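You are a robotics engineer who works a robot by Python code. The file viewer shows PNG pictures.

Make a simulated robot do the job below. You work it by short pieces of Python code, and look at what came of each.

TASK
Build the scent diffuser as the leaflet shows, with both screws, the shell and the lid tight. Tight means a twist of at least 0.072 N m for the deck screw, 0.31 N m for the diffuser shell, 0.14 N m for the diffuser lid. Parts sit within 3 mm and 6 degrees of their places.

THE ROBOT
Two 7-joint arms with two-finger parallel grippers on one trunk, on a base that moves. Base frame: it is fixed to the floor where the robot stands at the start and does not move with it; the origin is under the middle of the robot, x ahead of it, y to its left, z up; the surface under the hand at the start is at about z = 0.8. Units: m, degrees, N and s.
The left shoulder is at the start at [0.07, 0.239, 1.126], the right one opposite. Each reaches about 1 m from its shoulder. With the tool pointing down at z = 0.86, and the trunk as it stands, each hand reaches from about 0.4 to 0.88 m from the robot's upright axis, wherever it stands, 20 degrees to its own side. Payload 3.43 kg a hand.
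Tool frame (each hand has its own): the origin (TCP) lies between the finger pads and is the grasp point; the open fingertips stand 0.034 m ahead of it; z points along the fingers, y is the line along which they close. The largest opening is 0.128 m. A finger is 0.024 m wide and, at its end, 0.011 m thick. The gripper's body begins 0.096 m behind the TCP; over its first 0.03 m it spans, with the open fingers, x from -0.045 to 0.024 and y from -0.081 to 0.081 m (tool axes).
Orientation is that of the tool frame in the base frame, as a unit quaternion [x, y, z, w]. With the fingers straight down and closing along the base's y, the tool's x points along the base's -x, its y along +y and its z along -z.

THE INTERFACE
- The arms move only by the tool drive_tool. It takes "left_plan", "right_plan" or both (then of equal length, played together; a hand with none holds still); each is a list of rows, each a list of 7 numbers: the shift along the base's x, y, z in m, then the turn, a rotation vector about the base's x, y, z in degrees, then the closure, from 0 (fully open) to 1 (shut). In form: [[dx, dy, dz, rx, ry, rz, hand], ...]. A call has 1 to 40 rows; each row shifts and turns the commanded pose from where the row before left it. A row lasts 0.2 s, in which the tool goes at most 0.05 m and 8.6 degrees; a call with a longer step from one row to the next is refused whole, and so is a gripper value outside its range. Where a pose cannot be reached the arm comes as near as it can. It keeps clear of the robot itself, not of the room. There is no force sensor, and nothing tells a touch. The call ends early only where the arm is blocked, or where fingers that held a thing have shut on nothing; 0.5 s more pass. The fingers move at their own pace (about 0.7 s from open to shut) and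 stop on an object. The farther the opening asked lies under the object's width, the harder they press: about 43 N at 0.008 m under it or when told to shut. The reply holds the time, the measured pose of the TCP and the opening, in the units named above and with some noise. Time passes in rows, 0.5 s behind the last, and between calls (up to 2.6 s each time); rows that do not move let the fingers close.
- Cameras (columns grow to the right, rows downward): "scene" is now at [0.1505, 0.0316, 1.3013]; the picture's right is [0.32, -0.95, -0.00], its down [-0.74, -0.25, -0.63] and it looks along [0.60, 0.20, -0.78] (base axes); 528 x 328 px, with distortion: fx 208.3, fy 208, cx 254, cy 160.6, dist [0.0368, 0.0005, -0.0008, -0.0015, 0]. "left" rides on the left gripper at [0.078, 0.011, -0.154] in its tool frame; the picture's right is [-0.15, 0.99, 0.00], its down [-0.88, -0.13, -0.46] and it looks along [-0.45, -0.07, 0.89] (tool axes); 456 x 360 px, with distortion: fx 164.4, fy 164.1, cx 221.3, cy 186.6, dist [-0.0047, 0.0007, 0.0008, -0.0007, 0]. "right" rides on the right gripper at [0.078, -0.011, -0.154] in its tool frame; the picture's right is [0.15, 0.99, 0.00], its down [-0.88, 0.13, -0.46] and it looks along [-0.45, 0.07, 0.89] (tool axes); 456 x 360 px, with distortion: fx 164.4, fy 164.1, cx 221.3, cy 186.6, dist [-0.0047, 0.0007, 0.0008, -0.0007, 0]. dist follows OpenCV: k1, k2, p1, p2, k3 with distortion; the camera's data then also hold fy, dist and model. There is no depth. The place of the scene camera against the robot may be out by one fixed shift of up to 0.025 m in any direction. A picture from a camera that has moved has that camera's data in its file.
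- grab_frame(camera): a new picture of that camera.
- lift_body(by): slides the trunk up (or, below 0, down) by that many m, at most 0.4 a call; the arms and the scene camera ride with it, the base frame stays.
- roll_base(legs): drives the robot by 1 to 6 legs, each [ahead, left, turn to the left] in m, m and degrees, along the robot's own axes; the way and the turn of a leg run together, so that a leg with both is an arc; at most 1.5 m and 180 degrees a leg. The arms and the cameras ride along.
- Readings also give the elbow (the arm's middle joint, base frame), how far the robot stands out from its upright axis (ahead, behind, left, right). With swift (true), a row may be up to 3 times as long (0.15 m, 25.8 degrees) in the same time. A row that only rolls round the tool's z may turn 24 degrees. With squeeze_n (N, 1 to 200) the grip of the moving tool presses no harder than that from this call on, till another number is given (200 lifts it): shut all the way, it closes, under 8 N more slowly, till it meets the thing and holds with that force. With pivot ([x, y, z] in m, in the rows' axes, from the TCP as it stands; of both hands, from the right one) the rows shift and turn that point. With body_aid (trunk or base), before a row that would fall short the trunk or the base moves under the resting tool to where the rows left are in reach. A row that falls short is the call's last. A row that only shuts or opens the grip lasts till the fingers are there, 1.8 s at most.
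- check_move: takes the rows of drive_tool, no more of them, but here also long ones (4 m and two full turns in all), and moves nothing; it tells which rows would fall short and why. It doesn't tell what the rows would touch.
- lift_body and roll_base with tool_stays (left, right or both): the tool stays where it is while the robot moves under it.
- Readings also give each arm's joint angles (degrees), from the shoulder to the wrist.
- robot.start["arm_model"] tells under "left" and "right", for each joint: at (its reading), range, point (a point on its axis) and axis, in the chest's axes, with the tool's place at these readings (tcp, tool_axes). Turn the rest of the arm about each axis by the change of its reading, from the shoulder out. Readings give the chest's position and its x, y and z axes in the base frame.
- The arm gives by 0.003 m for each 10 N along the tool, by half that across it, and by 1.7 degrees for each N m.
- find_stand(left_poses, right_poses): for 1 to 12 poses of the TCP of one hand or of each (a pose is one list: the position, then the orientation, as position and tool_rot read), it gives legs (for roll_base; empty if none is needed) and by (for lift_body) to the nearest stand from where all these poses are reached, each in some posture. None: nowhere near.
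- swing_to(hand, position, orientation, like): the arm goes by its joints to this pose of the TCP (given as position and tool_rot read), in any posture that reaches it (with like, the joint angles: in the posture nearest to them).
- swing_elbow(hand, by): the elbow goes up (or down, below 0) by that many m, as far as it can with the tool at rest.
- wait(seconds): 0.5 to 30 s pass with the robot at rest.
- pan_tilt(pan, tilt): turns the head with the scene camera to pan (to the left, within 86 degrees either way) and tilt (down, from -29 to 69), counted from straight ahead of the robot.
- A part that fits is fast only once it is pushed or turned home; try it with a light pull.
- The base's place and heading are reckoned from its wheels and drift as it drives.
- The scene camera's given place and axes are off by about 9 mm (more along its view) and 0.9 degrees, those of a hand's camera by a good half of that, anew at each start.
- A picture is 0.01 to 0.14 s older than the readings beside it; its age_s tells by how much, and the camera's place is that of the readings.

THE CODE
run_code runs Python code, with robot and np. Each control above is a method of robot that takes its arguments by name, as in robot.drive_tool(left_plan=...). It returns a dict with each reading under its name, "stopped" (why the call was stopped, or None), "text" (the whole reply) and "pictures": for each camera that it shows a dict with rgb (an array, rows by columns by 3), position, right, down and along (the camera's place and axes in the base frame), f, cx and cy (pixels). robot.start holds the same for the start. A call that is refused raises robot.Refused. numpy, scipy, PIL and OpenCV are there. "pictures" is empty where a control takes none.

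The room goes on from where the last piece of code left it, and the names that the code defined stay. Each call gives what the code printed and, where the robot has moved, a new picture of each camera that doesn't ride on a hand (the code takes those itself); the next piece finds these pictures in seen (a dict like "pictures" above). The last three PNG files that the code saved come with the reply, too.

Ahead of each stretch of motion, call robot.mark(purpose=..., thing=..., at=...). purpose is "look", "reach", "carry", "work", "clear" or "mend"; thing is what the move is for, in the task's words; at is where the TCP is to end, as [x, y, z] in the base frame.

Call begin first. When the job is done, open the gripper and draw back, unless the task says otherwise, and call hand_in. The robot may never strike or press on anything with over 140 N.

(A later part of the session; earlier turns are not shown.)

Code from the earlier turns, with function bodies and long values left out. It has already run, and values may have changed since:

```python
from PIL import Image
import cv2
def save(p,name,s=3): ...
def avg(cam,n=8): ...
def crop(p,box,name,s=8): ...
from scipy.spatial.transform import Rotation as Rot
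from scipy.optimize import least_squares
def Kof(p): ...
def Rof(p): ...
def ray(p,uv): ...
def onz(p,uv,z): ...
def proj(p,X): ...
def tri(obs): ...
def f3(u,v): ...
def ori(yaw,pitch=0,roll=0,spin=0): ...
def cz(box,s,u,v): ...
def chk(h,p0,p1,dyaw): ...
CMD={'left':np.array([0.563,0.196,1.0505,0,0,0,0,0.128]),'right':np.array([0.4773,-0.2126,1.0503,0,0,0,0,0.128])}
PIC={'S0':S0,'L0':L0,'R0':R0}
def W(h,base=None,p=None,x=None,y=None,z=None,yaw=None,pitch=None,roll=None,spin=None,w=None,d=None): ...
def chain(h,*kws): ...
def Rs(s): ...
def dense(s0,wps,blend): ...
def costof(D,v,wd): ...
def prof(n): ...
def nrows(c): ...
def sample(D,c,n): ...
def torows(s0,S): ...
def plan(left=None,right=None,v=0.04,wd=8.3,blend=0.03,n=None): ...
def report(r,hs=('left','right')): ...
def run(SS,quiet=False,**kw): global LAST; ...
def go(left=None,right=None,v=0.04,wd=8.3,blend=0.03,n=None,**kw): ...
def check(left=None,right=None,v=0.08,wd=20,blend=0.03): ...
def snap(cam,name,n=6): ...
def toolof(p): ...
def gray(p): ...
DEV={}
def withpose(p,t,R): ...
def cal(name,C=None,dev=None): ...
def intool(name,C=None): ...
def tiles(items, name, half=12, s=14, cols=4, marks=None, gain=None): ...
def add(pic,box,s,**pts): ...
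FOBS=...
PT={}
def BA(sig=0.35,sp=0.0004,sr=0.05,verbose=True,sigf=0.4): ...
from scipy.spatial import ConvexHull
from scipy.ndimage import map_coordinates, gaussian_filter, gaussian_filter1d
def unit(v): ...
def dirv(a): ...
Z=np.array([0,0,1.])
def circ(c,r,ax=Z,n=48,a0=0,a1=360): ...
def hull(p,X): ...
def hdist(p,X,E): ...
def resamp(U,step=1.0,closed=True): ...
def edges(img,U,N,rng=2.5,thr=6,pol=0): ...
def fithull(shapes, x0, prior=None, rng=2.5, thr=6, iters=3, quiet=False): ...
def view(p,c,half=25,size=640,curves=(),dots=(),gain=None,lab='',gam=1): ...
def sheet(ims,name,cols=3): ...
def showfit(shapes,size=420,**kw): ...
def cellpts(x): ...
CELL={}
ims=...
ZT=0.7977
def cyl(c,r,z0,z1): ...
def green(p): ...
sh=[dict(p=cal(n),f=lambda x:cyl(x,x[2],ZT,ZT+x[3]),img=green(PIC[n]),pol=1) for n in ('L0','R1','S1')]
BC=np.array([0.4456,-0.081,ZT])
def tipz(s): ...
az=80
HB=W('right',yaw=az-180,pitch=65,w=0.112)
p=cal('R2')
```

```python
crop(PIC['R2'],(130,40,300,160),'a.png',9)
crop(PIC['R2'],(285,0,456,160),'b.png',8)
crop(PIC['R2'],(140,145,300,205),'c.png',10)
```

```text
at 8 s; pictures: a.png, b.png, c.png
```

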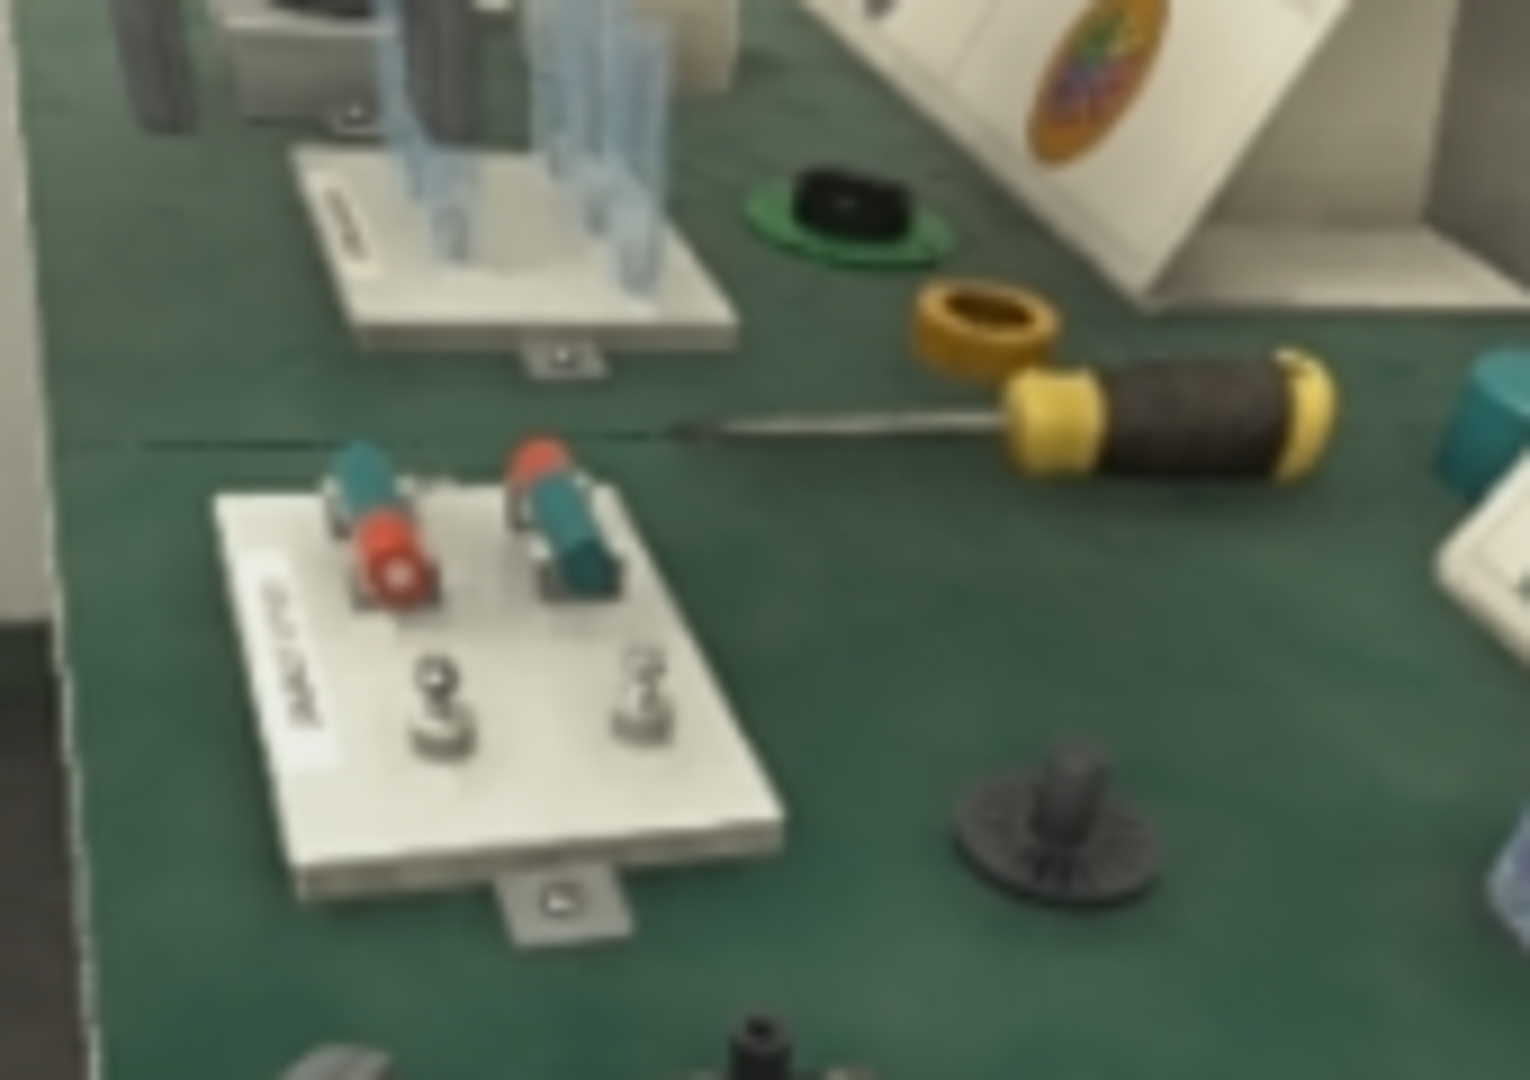

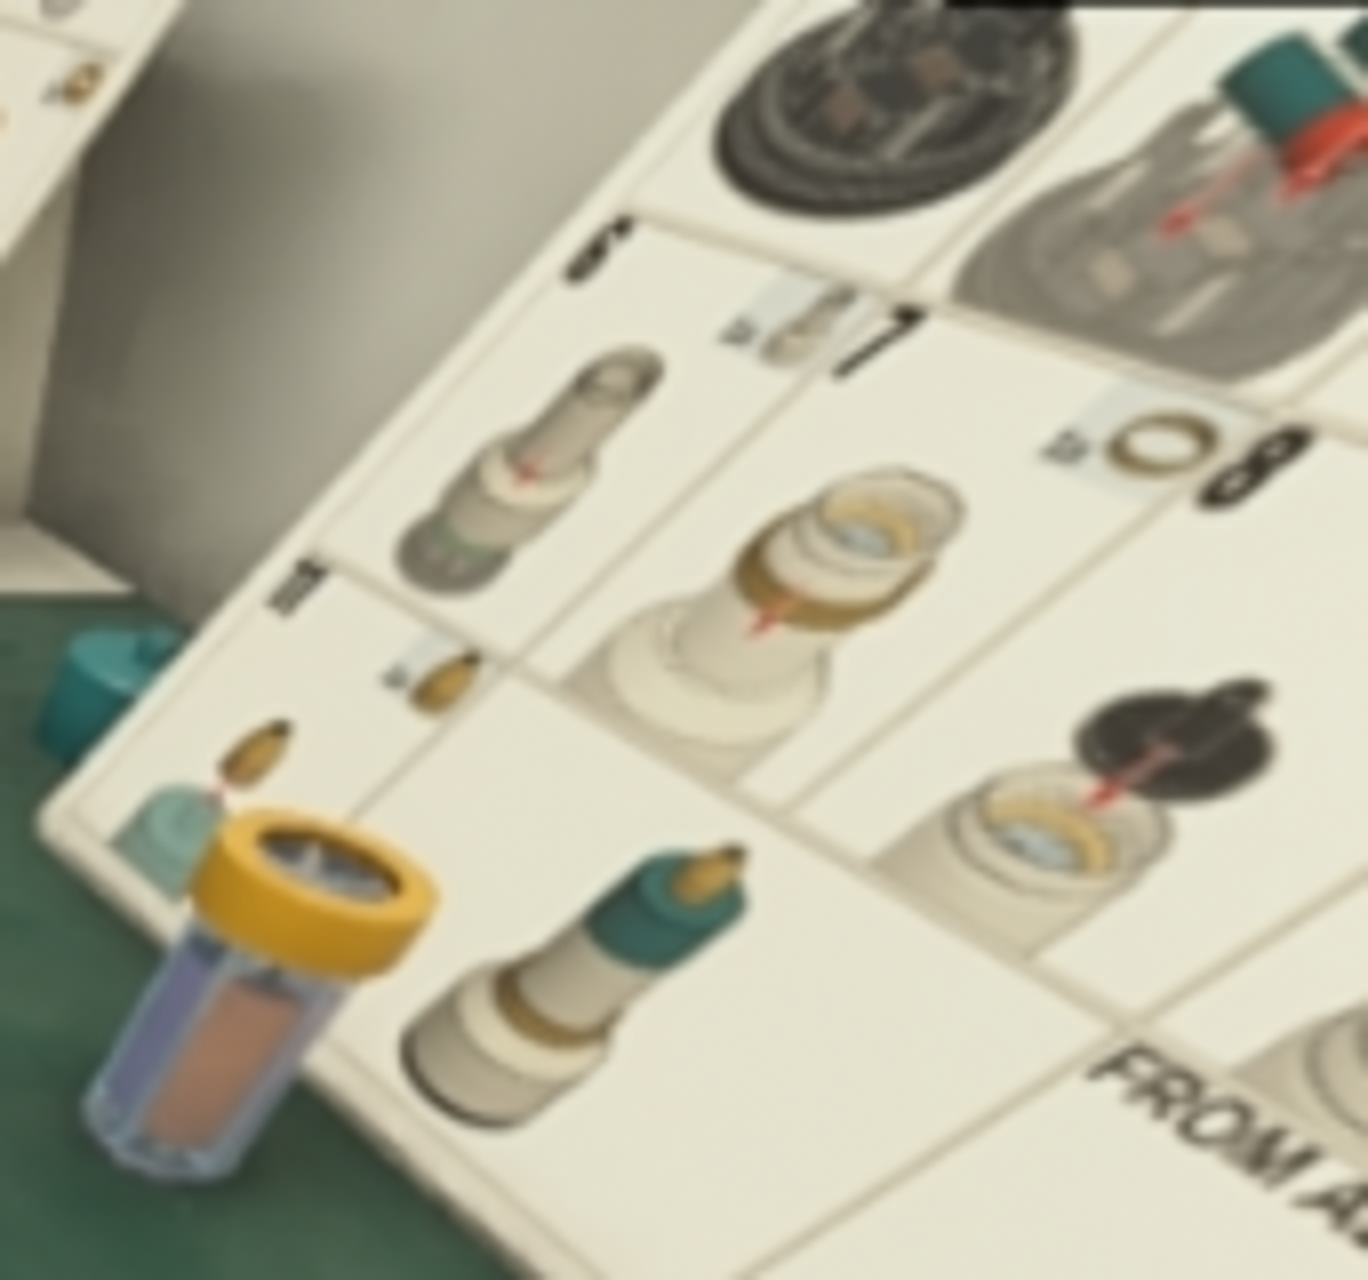

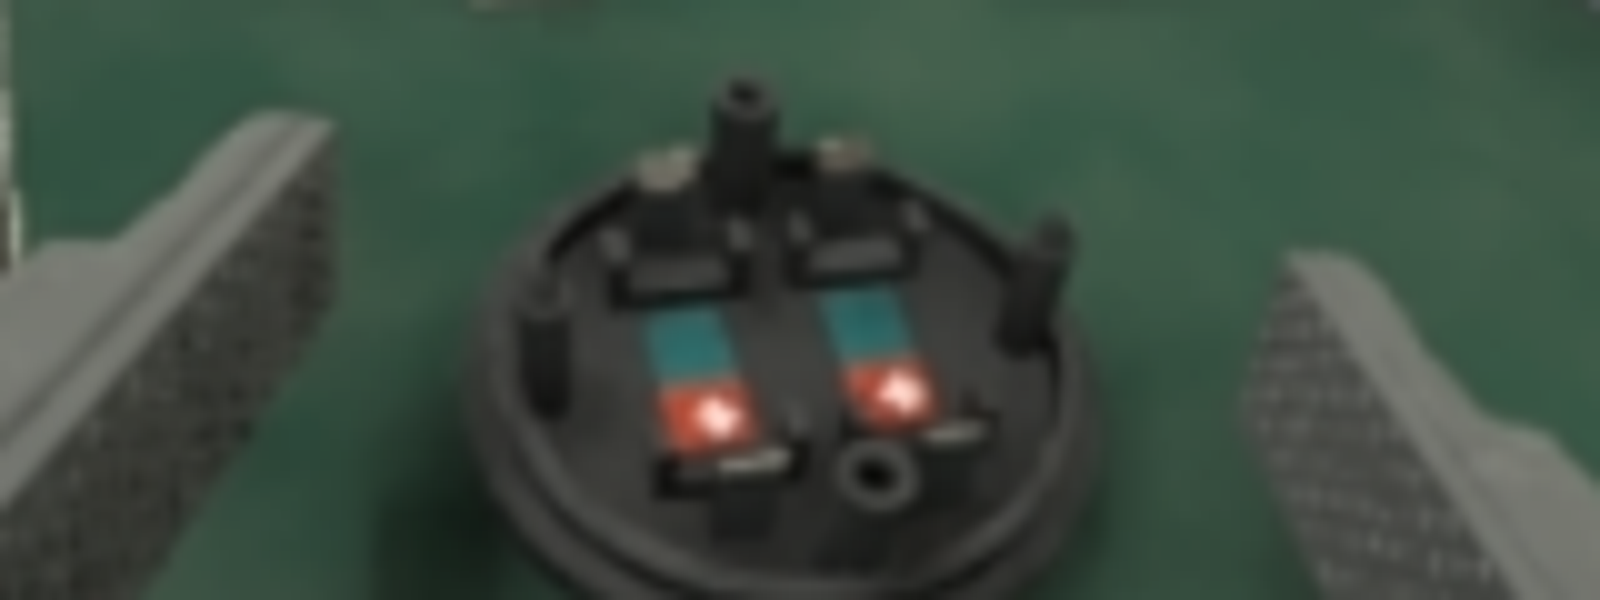

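```python
add('R2',(175,135),14,postL=(550,271),postR=(735,804),plusN=(518,721),plusF=(773,689),tR1=(172,143),tR2=(358,123))
add('R2',(130,40),9,c2=(213,497),c3=(610,483),c1=(295,868),c4=(786,816),s1=(358,325),s4=(739,320),sT1=(531,377),sT2=(609,374),grT=(1078,753),scrN=(436,675),scrF=(646,664),yr=(987,311))
FOBS+=[('R2',(0.012,-0.0569,0.034),cz((140,145),10,337,119)),('R2',(-0.012,-0.0569,0.034),cz((140,145),10,334,298)),('R2',(0.012,0.0569,0.034),cz((140,145),10,1287,251)),('R2',(-0.012,0.0569,0.034),cz((140,145),10,1238,408))]
BA()
print(tri([(cal('R2'),cz((175,135),14,985,452)),(cal('S1'),cz((215,160),9,1063,257)),(cal('L0'),cz((30,0),7,422,862))]))
print(onz(cal('R2'),cz((175,135),14,272,560),PT['postL'][2]),onz(cal('R2'),cz((175,135),14,975,485),PT['postL'][2]))
for uv in [(412,578),(515,568),(575,755),(450,772),(660,548),(760,538),(832,722)]: print(onz(cal('R2'),cz((175,135),14,*uv),0.8035))
for a,b,c in [((443,380),(523,335),(967,396)),((697,355),(509,422),(967,313)),((567,788),(354,333),(1175,432)),((848,745),(346,425),(1165,343))]:
    print(tri([(cal('R2'),cz((175,135),14,*a)),(cal('R0'),cz((220,80),7,*b)),(cal('S1'),cz((215,160),9,*c))]))
```

```text
left [2.7 1.2 0.4] [ 0.17 -0.17 -0.26] +- [0.5 0.6 0.6] [0.14 0.12 0.09]
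right [1.4 2.2 2.4] [-0.24 -0.21  0.25] +- [0.4 0.4 0.5] [0.09 0.07 0.09]
scene [ 1.3  6.7 -5.2] [-0.42 -0.3  -0.56] +- [2.3 3.  1.2] [0.28 0.21 0.12]
L0 rms 0.19 [-0.4 -0.1 -0.1] [-0.01  0.04 -0.04] []
L1 rms 0.19 [0.4 0.2 0.1] [-0.   -0.03  0.05] []
R0 rms 0.22 [-0.2  0.1  0.2] [0.03 0.01 0.  ] []
R1 rms 0.24 [-0.1 -0.  -0.1] [-0.02  0.    0.  ] []
R2 rms 0.21 [ 0.3 -0.3  0. ] [-0.01  0.   -0.01] []
S0 rms 0.23 [-0.   0.1  0. ] [ 0.02  0.   -0.01] []
S1 rms 0.16 [ 0.  -0.1 -0. ] [-0.02 -0.    0.01] []
c1 [0.3575 0.0206 0.8069]
c2 [0.3236 0.167  0.807 ]
c3 [0.4209 0.1897 0.807 ]
c4 [0.4545 0.0436 0.8069]
scrN [0.383  0.0633 0.8233]
scrF [0.4253 0.0729 0.8229]
postL [ 0.4394 -0.0462  0.8275]
postR [ 0.4496 -0.1141  0.8274]
plusN [ 0.4336 -0.0887  0.8064]
plusF [ 0.4603 -0.085   0.8064]
noz [ 0.4755 -0.1873  0.8245]
tR1 [0.3986 0.0075 0.8001]
tR2 [0.4219 0.0127 0.8001]
tL1 [0.3558 0.1968 0.8002]
tL2 [0.3787 0.2025 0.8002]
grT [0.5161 0.0494 0.8217]
sT1 [0.3999 0.2751 0.8001]
sT2 [0.4232 0.2804 0.8001]
s4 [0.4658 0.313  0.807 ]
s1 [0.3483 0.2858 0.8069]
yr [0.5493 0.3317 0.811 ]
fa [0.6181 0.5    0.8444]
pad [ 0.7076 -0.217   0.8092]
ring [ 0.5717 -0.2955  0.8058]
lfL [0.6637 0.1934 0.8026]
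lfR [ 0.7536 -0.2154  0.8026]
finger [(-0.2, -0.1), (-0.1, -0.1), (-0.0, 1.6), (-0.0, 0.6), (-0.2, 0.1), (0.4, 0.4), (-0.0, 0.2), (-0.0, 0.2), (0.1, -0.1), (-0.5, -0.1), (-0.0, 0.1), (0.1, 0.1), (0.2, -0.2), (-0.3, -0.2), (-0.1, 0.4)] -0.060696326419532716
(array([ 0.4795, -0.0748,  0.8304]), [array([0.22, 0.29]), array([ 0.53, -0.54]), array([ 0.47, -0.92])])
[ 0.4099 -0.0857  0.8275] [ 0.4786 -0.076   0.8275]
[ 0.4245 -0.0672  0.8035]
[ 0.4355 -0.0658  0.8035]
[ 0.4397 -0.0907  0.8035]
[ 0.427  -0.0926  0.8035]
[ 0.4515 -0.063   0.8035]
[ 0.4628 -0.0615  0.8035]
[ 0.4668 -0.087   0.8035]
(array([ 0.4279, -0.0554,  0.8215]), [array([ 0.29, -0.24]), array([0.04, 0.16]), array([0.08, 0.36])])
(array([ 0.4545, -0.0515,  0.822 ]), [array([ 0.06, -0.34]), array([-0.19,  0.15]), array([-0.04,  0.21])])
(array([ 0.4349, -0.1095,  0.8242]), [array([-0.27, -0.12]), array([-0.09,  0.22]), array([0.01, 0.07])])
(array([ 0.4621, -0.1048,  0.8242]), [array([ 0.38, -0.41]), array([-0.21, -0.15]), array([-0.1,  0.1])])
at 8 s; pictures: none, as the robot has not moved
```

```python
ZT=0.798; BC=np.array([0.4445,-0.0802,ZT])
def true(h):
    p=robot.grab_frame(camera=h)['pictures'][h]; p['cam']=h; return toolof(p)
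def off(h):
    t,R=true(h); return t-CMD[h][:3]
HB[:3]=BC+dirv(az)*0.007+[0,0,0.0120]-tipz(HB)*0.034
r=go(right=[W('right',HB,d=-off('right')+[-.0003,.0003,0.0005])],v=0.015)
p=snap('right','R3'); print(toolof(p)[0]-HB[:3])
p=cal('R3'); c=proj(p,BC+[0,0,0.012])[0]
t,R=toolof(PIC['R3']); print('base in tool',(BC+[0,0,.003]-t)@R)
sheet([view(p,c,(75,50),1200,gain=(10,170),dots=[proj(p,[PT[k] for k in ('postL','postR','plusN','plusF','tR1','tR2')])],curves=[proj(p,circ(BC,0.046)),proj(p,circ(BC+[0,0,.005],0.046))])],'a.png')
```

```text
right t 9.3 pos [0.4401, -0.1031, 0.8253] err mm [-2.4 -1.4  1.7] deg [0.02 0.08 0.05] w 0.1138 j [55.2, 63.4, -85.4, 129.9, -84.1, 18.4, -38.6]
R3 tool [ 0.4397 -0.1019  0.8244] vs cmd mm [-2.8 -0.2  0.9] [-0.11  0.17  0.01]
[-0.0007  0.0018  0.0001]
base in tool [-0.0118  0.001   0.03  ]
at 9 s; pictures: scene, a.png
```

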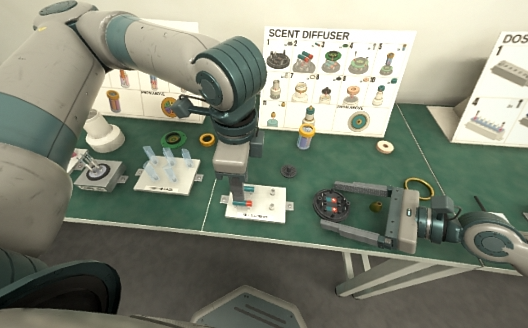

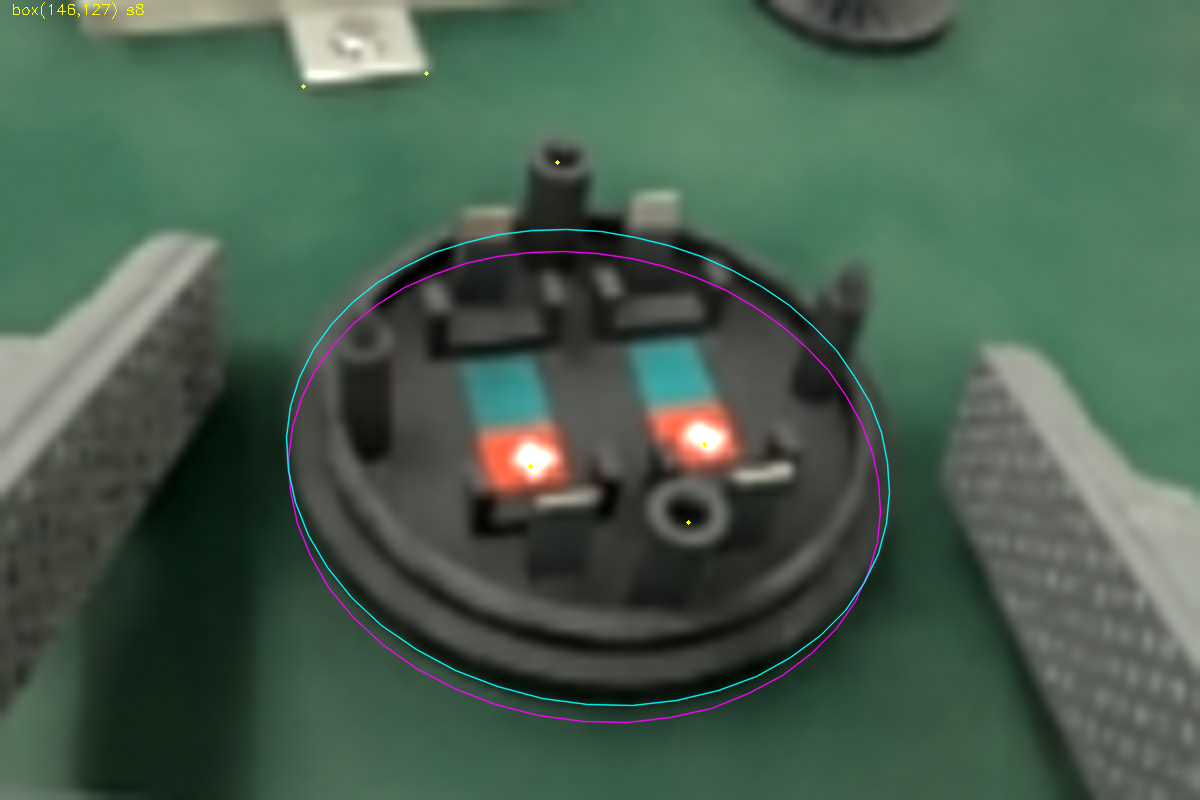

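```python
add('R3',(146,127),8,postL=(560,158),postR=(686,511),plusN=(533,457),plusF=(702,436),tR1=(305,82),tR2=(428,70))
p=cal('R3')
ks=['c1','c2','c3','c4','s1','s4','grT','yr','pad','lfL','sT1','sT2']
def near(pic,ks,name,half=10,s=16):
    p=cal(pic); ims=[view(p,proj(p,PT[k])[0],half,2*half*s,dots=[proj(p,PT[k])],lab=k) for k in ks]; sheet(ims,name,4)
    global NEAR; NEAR=(pic,{k:(np.round(proj(p,PT[k])[0])-half-np.array([i%4,i//4])*2*half) for i,k in enumerate(ks)},s)
def addnear(**kw):
    pic,B,s=NEAR
    for k,uv in kw.items(): add(pic,B[k],s,**{k:uv})
near('R3',ks,'a.png')
```

```text
at 9 s; pictures: a.png
```

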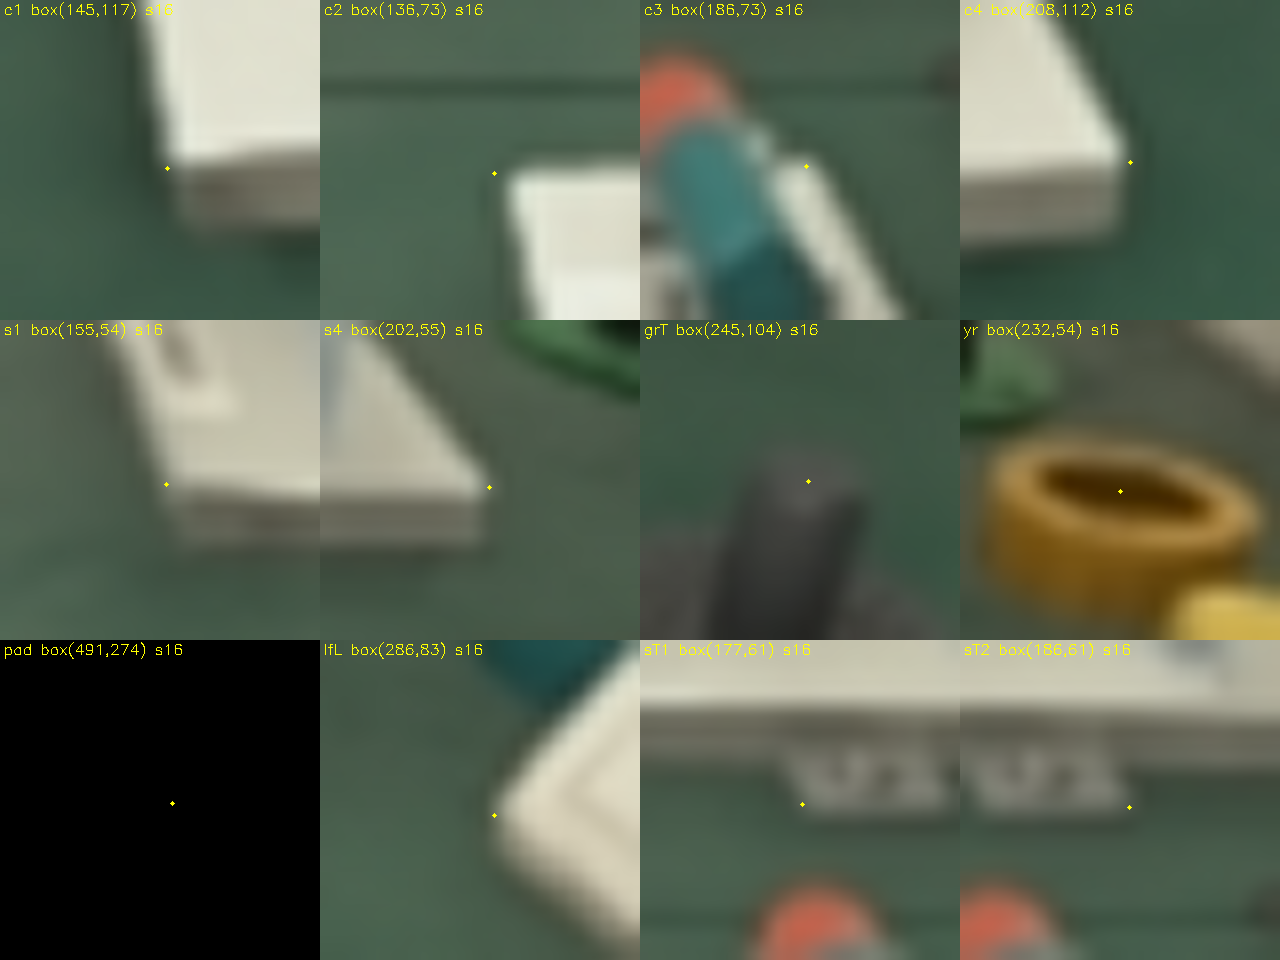

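```python
addnear(c1=(172,166),c2=(503,169),c3=(813,160),c4=(1131,162),s1=(168,487),s4=(489,492),grT=(810,481),yr=(1125,492),lfL=(494,813),sT1=(804,812),sT2=(1133,812))
BA(sp=0.0008,sr=0.08)
def cmp(n):
    p=PIC[n]; h=p['cam']; t,R=toolof(p); d=DEV[n]
    tt=p['position']+d[:3]+Rot.from_rotvec(d[3:]).apply(t-p['position'])
    print(n,'BA-cmd',np.round((tt-p['cmd'][h][:3])*1e3,1),'cam-cmd',np.round((t-p['cmd'][h][:3])*1e3,1),'read-cmd',np.round((np.array(p['read'][h+'_position'])-p['cmd'][h][:3])*1e3,1))
for n in DEV:
    if n[0]!='S': cmp(n)
```

```text
left [2.6 0.8 0.6] [ 0.04 -0.16 -0.25] +- [0.6 0.7 0.6] [0.16 0.14 0.12]
right [1.4 2.4 2.5] [-0.2  -0.25  0.29] +- [0.4 0.4 0.5] [0.09 0.08 0.11]
scene [ 0.5  7.1 -4.3] [-0.36 -0.21 -0.55] +- [2.7 3.2 1.4] [0.3  0.24 0.14]
L0 rms 0.20 [-0.8 -0.3 -0.3] [-0.02  0.07 -0.06] []
L1 rms 0.16 [ 0.8  0.6 -0. ] [-0.01 -0.03  0.07] []
R0 rms 0.21 [-0.3  0.3  0.4] [ 0.05  0.   -0.01] []
R1 rms 0.23 [-0.1  0.2 -0.3] [-0.01 -0.01  0.  ] []
R2 rms 0.20 [0.5 0.1 0.1] [-0.03  0.01 -0.02] []
R3 rms 0.16 [-0.  -1.1  0.1] [ 0.03 -0.01  0.02] []
S0 rms 0.21 [-0.2  0.1  0.1] [ 0.03  0.01 -0.03] []
S1 rms 0.17 [ 0.1 -0.2 -0.1] [-0.04 -0.    0.03] []
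c1 [0.3578 0.0207 0.807 ]
c2 [0.3241 0.167  0.8072]
c3 [0.4213 0.1896 0.8072]
c4 [0.4547 0.0434 0.807 ]
scrN [0.3833 0.0633 0.8234]
scrF [0.4256 0.0729 0.823 ]
postL [ 0.4397 -0.0461  0.8276]
postR [ 0.4496 -0.1137  0.8276]
plusN [ 0.4339 -0.0884  0.8066]
plusF [ 0.4603 -0.0847  0.8067]
noz [ 0.4755 -0.187   0.8246]
tR1 [0.3989 0.0077 0.8002]
tR2 [0.4221 0.0129 0.8002]
tL1 [0.3562 0.1967 0.8002]
tL2 [0.3792 0.2023 0.8002]
grT [0.5163 0.0494 0.8217]
sT1 [0.4003 0.2748 0.8001]
sT2 [0.4236 0.2801 0.8002]
s4 [0.466  0.3126 0.8071]
s1 [0.3487 0.2854 0.8071]
yr [0.5496 0.3312 0.8113]
fa [0.618  0.4988 0.845 ]
pad [ 0.7073 -0.2171  0.8095]
ring [ 0.5715 -0.2954  0.8058]
lfL [0.6638 0.1932 0.8028]
lfR [ 0.7533 -0.2156  0.8028]
finger [(-0.2, -0.2), (-0.1, -0.2), (-0.0, 1.4), (0.1, 0.4), (-0.1, -0.1), (0.4, 0.3), (-0.1, 0.1), (-0.1, 0.2), (0.1, -0.2), (-0.5, -0.2), (0.0, 0.1), (0.1, 0.1), (0.2, -0.2), (-0.3, -0.3), (-0.1, 0.4)] -0.0633029650831577
L0 BA-cmd [-0.8 -0.4 -0.3] cam-cmd [0.2 0.  0.1] read-cmd [ 0.   0.8 -0.9]
L1 BA-cmd [-1.  -0.1  1. ] cam-cmd [-2.  -0.7  1. ] read-cmd [ 0.3 -0.7 -0.4]
R0 BA-cmd [-0.5  0.2  0.1] cam-cmd [-0.1 -0.2 -0.3] read-cmd [0.2 0.1 0.4]
R1 BA-cmd [-0.1 -0.1 -0.7] cam-cmd [-0.1 -0.4 -0.4] read-cmd [0.2 0.  0.3]
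R2 BA-cmd [-1.9 -1.7  1.4] cam-cmd [-2.4 -1.7  1.3] read-cmd [-1.4  0.8  2.1]
R3 BA-cmd [-2.9 -1.2  1.1] cam-cmd [-2.8 -0.2  0.9] read-cmd [-2.4 -1.4  1.7]
at 9 s; pictures: none, as the robot has not moved
```

```python
def grip(h,w,f=None,**kw):
    if f is not None: kw['squeeze_n']=f
    return run({h:np.array([W(h,w=w)])},**kw)
r=grip('right',0,20)
snap('right','R4',10)
robot.mark(purpose='reach',thing='cell',at=[0.367,0.1362,0.849])
r=go(left=[dict(p=[0.3675,0.1365,0.88],yaw=-77,w=0.03),dict(z=0.8485)],v=0.025)
snap('left','L2'); 
p=cal('L2'); q=cal('R4')
sheet([view(p,(224,160),45,720,curves=[hull(p,cellpts(CELL['N']))[0]]),view(q,(221,180),45,720,gain=(10,170),dots=[proj(q,[PT[k] for k in ('postL','postR','plusN','plusF','tR1','tR2')])])],'a.png')
near('L2',['c2','c3','tL1','tL2','sT1','sT2','scrN','grT'],'b.png')
```

```text
right t 11.2 pos [0.4401, -0.103, 0.8251] err mm [-2.4 -1.3  1.5] deg [ 0.19 -0.02 -0.1 ] w 0.0921 j [55.1, 63.4, -85.4, 129.8, -84.3, 18.2, -38.5]
R4 tool [ 0.4397 -0.1022  0.8245] vs cmd mm [-2.8 -0.5  0.9] [ 0.06  0.09 -0.04]
left t 12.9 pos [0.366, 0.1354, 0.8496] err mm [-1.5 -1.1  1.1] deg [0.05 0.25 0.07] w 0.0319 j [80.4, 36.4, -87.5, 143.4, 82.9, -94.3, 29.6]
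L2 tool [0.3651 0.1357 0.8511] vs cmd mm [-2.4 -0.8  2.6] [ 0.08  0.27 -0.01]
at 13 s; pictures: scene, a.png, b.png
```

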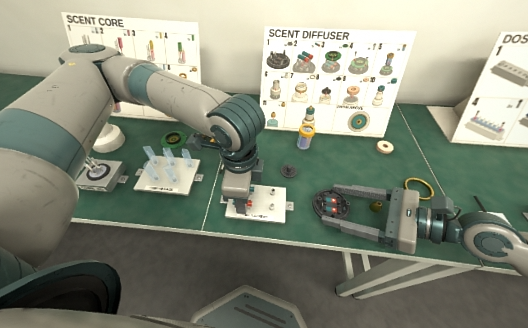

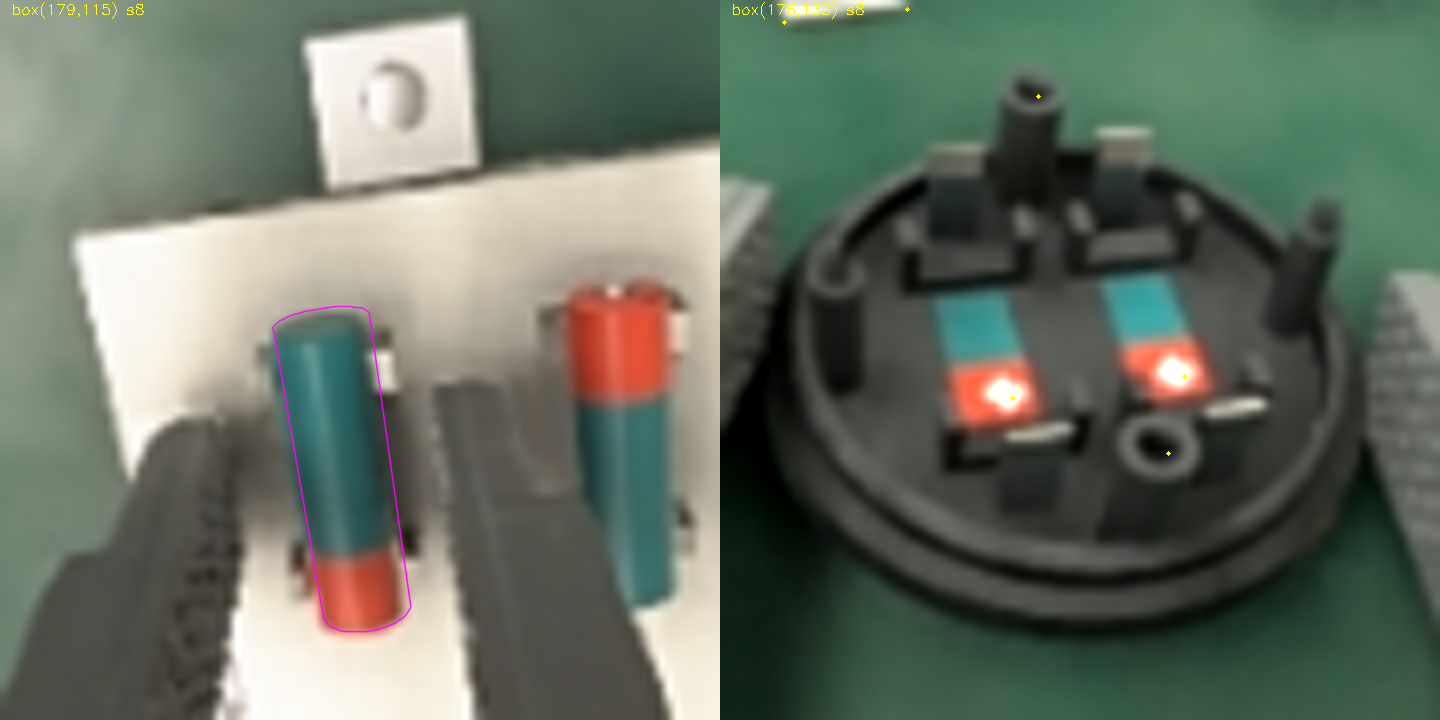

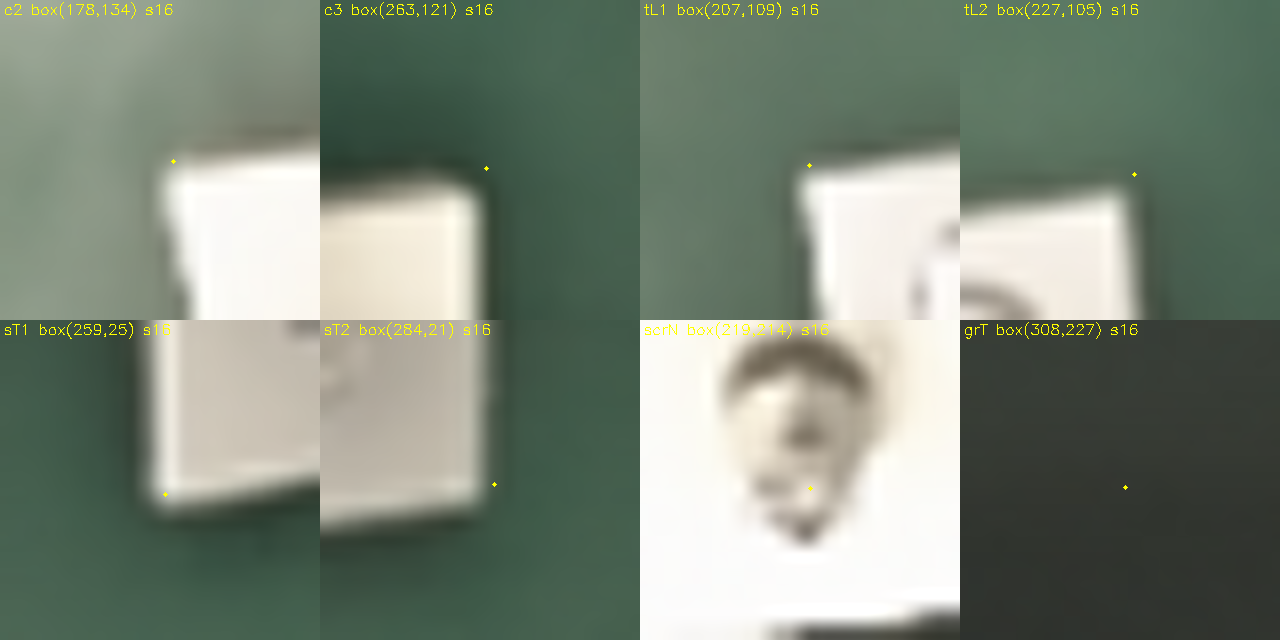

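```python
addnear(c2=(155,163),c3=(480,185),tL1=(797,172),tL2=(1127,188),sT1=(148,513),sT2=(487,508))
add('R4',(176-90,135),8,pL=(1031,92),pR=(1156,446),pN=(1007,394),pF=(1176,372))
BA(sp=0.0008,sr=0.08,verbose=False); cmp('L2')
def btool(n):
    p=PIC[n]; t,R=toolof(p); d=DEV.get(n,np.zeros(6)); Q=Rot.from_rotvec(d[3:])
    return p['position']+d[:3]+Q.apply(t-p['position']),Q.as_matrix()@R
for k in 'NF':
    sh=[dict(p=cal(n),f=cellpts) for n in ('L0','L1','L2','R1','R2','R3')]
    CELL[k]=fithull(sh,CELL[k],[.01,.01,.01,5,.002,.005],thr=12,rng=1.5)
t,R=btool('L2'); print('cell in tool',(CELL['N'][:3]-t)@R)
```

```text
left [2.7 0.8 0.7] [ 0.05 -0.16 -0.29] +- [0.6 0.7 0.6] [0.16 0.14 0.11]
right [1.5 2.4 2.4] [-0.19 -0.26  0.27] +- [0.4 0.4 0.5] [0.09 0.08 0.11]
scene [ 0.6  7.  -4.4] [-0.39 -0.21 -0.56] +- [2.7 3.2 1.4] [0.3  0.24 0.13]
L0 rms 0.21 [-1.  -0.4 -0.3] [-0.03  0.08 -0.08] []
L1 rms 0.18 [ 0.7  0.3 -0. ] [-0.03 -0.03  0.05] []
L2 rms 0.19 [ 0.4  0.4 -0.1] [ 0.02 -0.01  0.04] []
R0 rms 0.21 [-0.4  0.3  0.4] [ 0.05  0.01 -0.  ] []
R1 rms 0.22 [-0.1  0.2 -0.3] [-0.01  0.    0.01] []
R2 rms 0.20 [0.5 0.1 0.2] [-0.04  0.01 -0.02] []
R3 rms 0.16 [-0.1 -1.1  0.2] [0.03 0.   0.02] []
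S0 rms 0.20 [-0.2  0.1  0.1] [ 0.03  0.01 -0.03] []
S1 rms 0.16 [ 0.1 -0.1 -0.1] [-0.03 -0.    0.03] []
finger [(-0.2, -0.2), (-0.1, -0.2), (-0.1, 1.5), (0.1, 0.5), (-0.1, -0.0), (0.3, 0.3), (-0.1, 0.1), (-0.0, 0.2), (0.1, -0.2), (-0.5, -0.2), (0.0, 0.1), (0.1, 0.1), (0.3, -0.2), (-0.3, -0.3), (-0.1, 0.4)] -0.06264141351403361
L2 BA-cmd [-1.9 -0.3  2.4] cam-cmd [-2.4 -0.8  2.6] read-cmd [-1.5 -1.1  1.1]
fit [  0.3667   0.1362   0.8186 102.9298   0.0071   0.0478] mad px [0.19, 0.11, 0.2, 0.21, 0.59, 0.49] [75, 60, 80, 58, 36, 34]
fit [  0.4088   0.1446   0.8191 102.6791   0.0069   0.048 ] mad px [0.11, 0.11, 0.19, 0.19, 0.4, 0.43] [64, 69, 77, 57, 36, 40]
cell in tool [-0.0003  0.0012  0.0324]
at 13 s; pictures: none, as the robot has not moved
```

```python
run({'left':np.array([W('left',d=[0.0011,0,-0.002],w=0.024),W('left',d=[0.0011,0,-0.002],w=0)])},squeeze_n=25)
snap('left','L3')
BC=np.array([0.4434,-0.0797,ZT]); BA_=8.4
bayN=BC-dirv(BA_)*0.0136; bayF=BC+dirv(BA_)*0.0136
assert 0.01<LAST['left_width']<0.016
robot.mark(purpose='carry',thing='cell',at=[*bayN[:2],0.846])
r=go(left=[dict(z=0.905),dict(p=[bayN[0]+0.001,bayN[1],0.905],yaw=BA_-90),dict(z=0.868)],v=0.035,blend=0.025)
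snap('left','L4'); snap('right','R5')
p=cal('L4'); q=cal('R5')
sheet([view(p,(224,165),50,700,gain=(5,170)),view(q,(221,170),50,700,gain=(5,170))],'a.png')
save(p,'b.png',2)
```

```text
left t 14.0 pos [0.3674, 0.1359, 0.847] err mm [-1.2 -0.6  0.5] deg [-0.16 -0.02  0.07] w 0.0129 j [80.1, 36.6, -87.7, 143.5, 82.2, -94.1, 29.4]
L3 tool [0.3661 0.1359 0.8482] vs cmd mm [-2.5 -0.6  1.7] [-0.21  0.08  0.09]
left t 16.7 pos [0.4289, -0.0839, 0.8669] err mm [-2.  -2.2 -1.1] deg [-0.09  0.07  0.11] w 0.0129 j [84.4, 5.5, -87.6, 113.6, 85.6, -93.9, 26.3]
L4 tool [ 0.4281 -0.0832  0.8689] vs cmd mm [-2.9 -1.5  0.9] [0.1  0.07 0.12]
R5 tool [ 0.4393 -0.1024  0.8242] vs cmd mm [-3.2 -0.8  0.7] [ 0.25  0.12 -0.01]
at 17 s; pictures: scene, a.png, b.png
```

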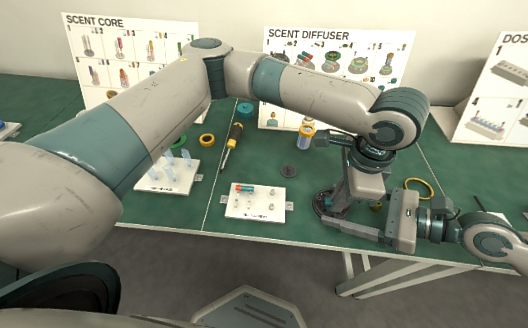

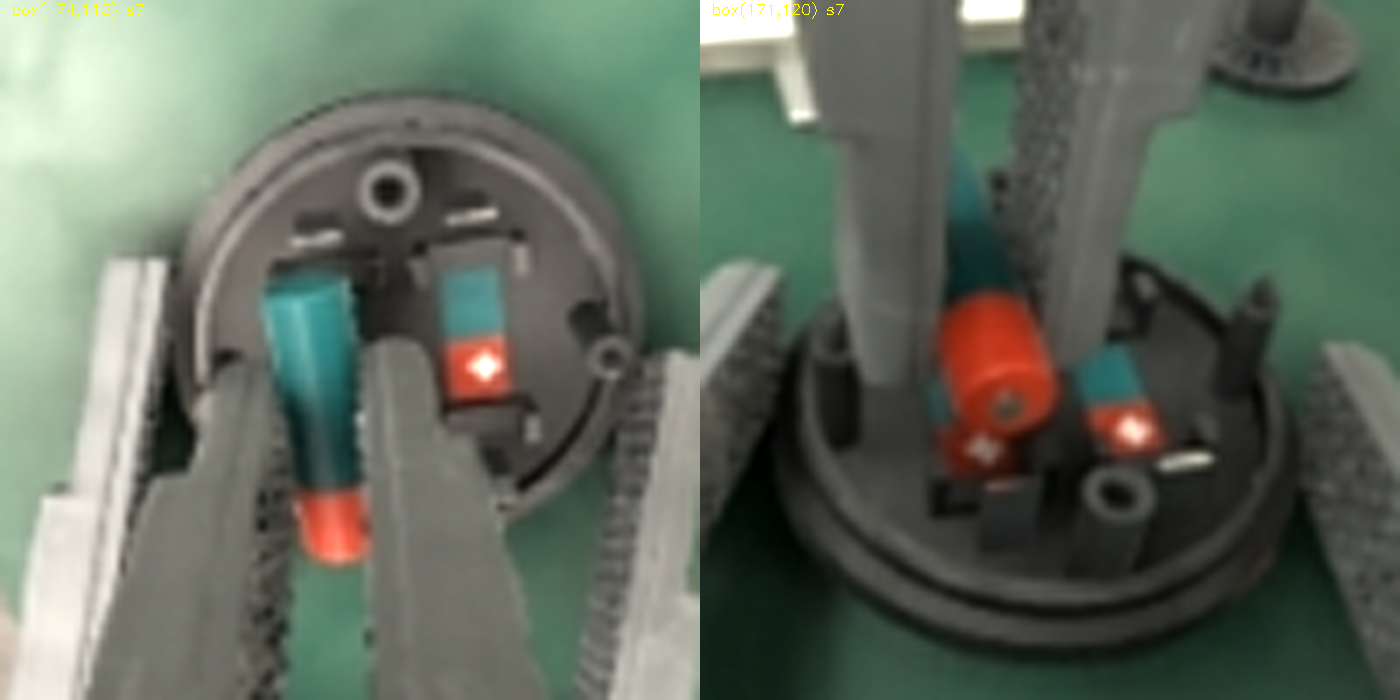

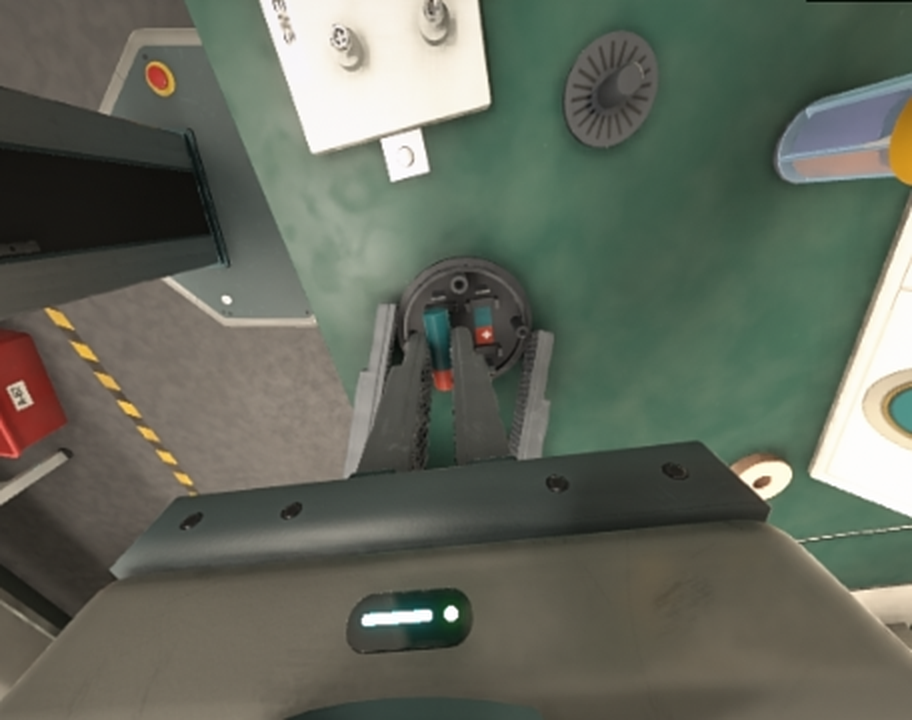

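```python
near('L4',['c1','c4','tR1','tR2','scrN','scrF','grT','pad','lfR'],'a.png')
p=cal('L4')
sheet([view(p,(195,18),(36,20),1440)],'b.png')
```

```text
at 17 s; pictures: a.png, b.png
```

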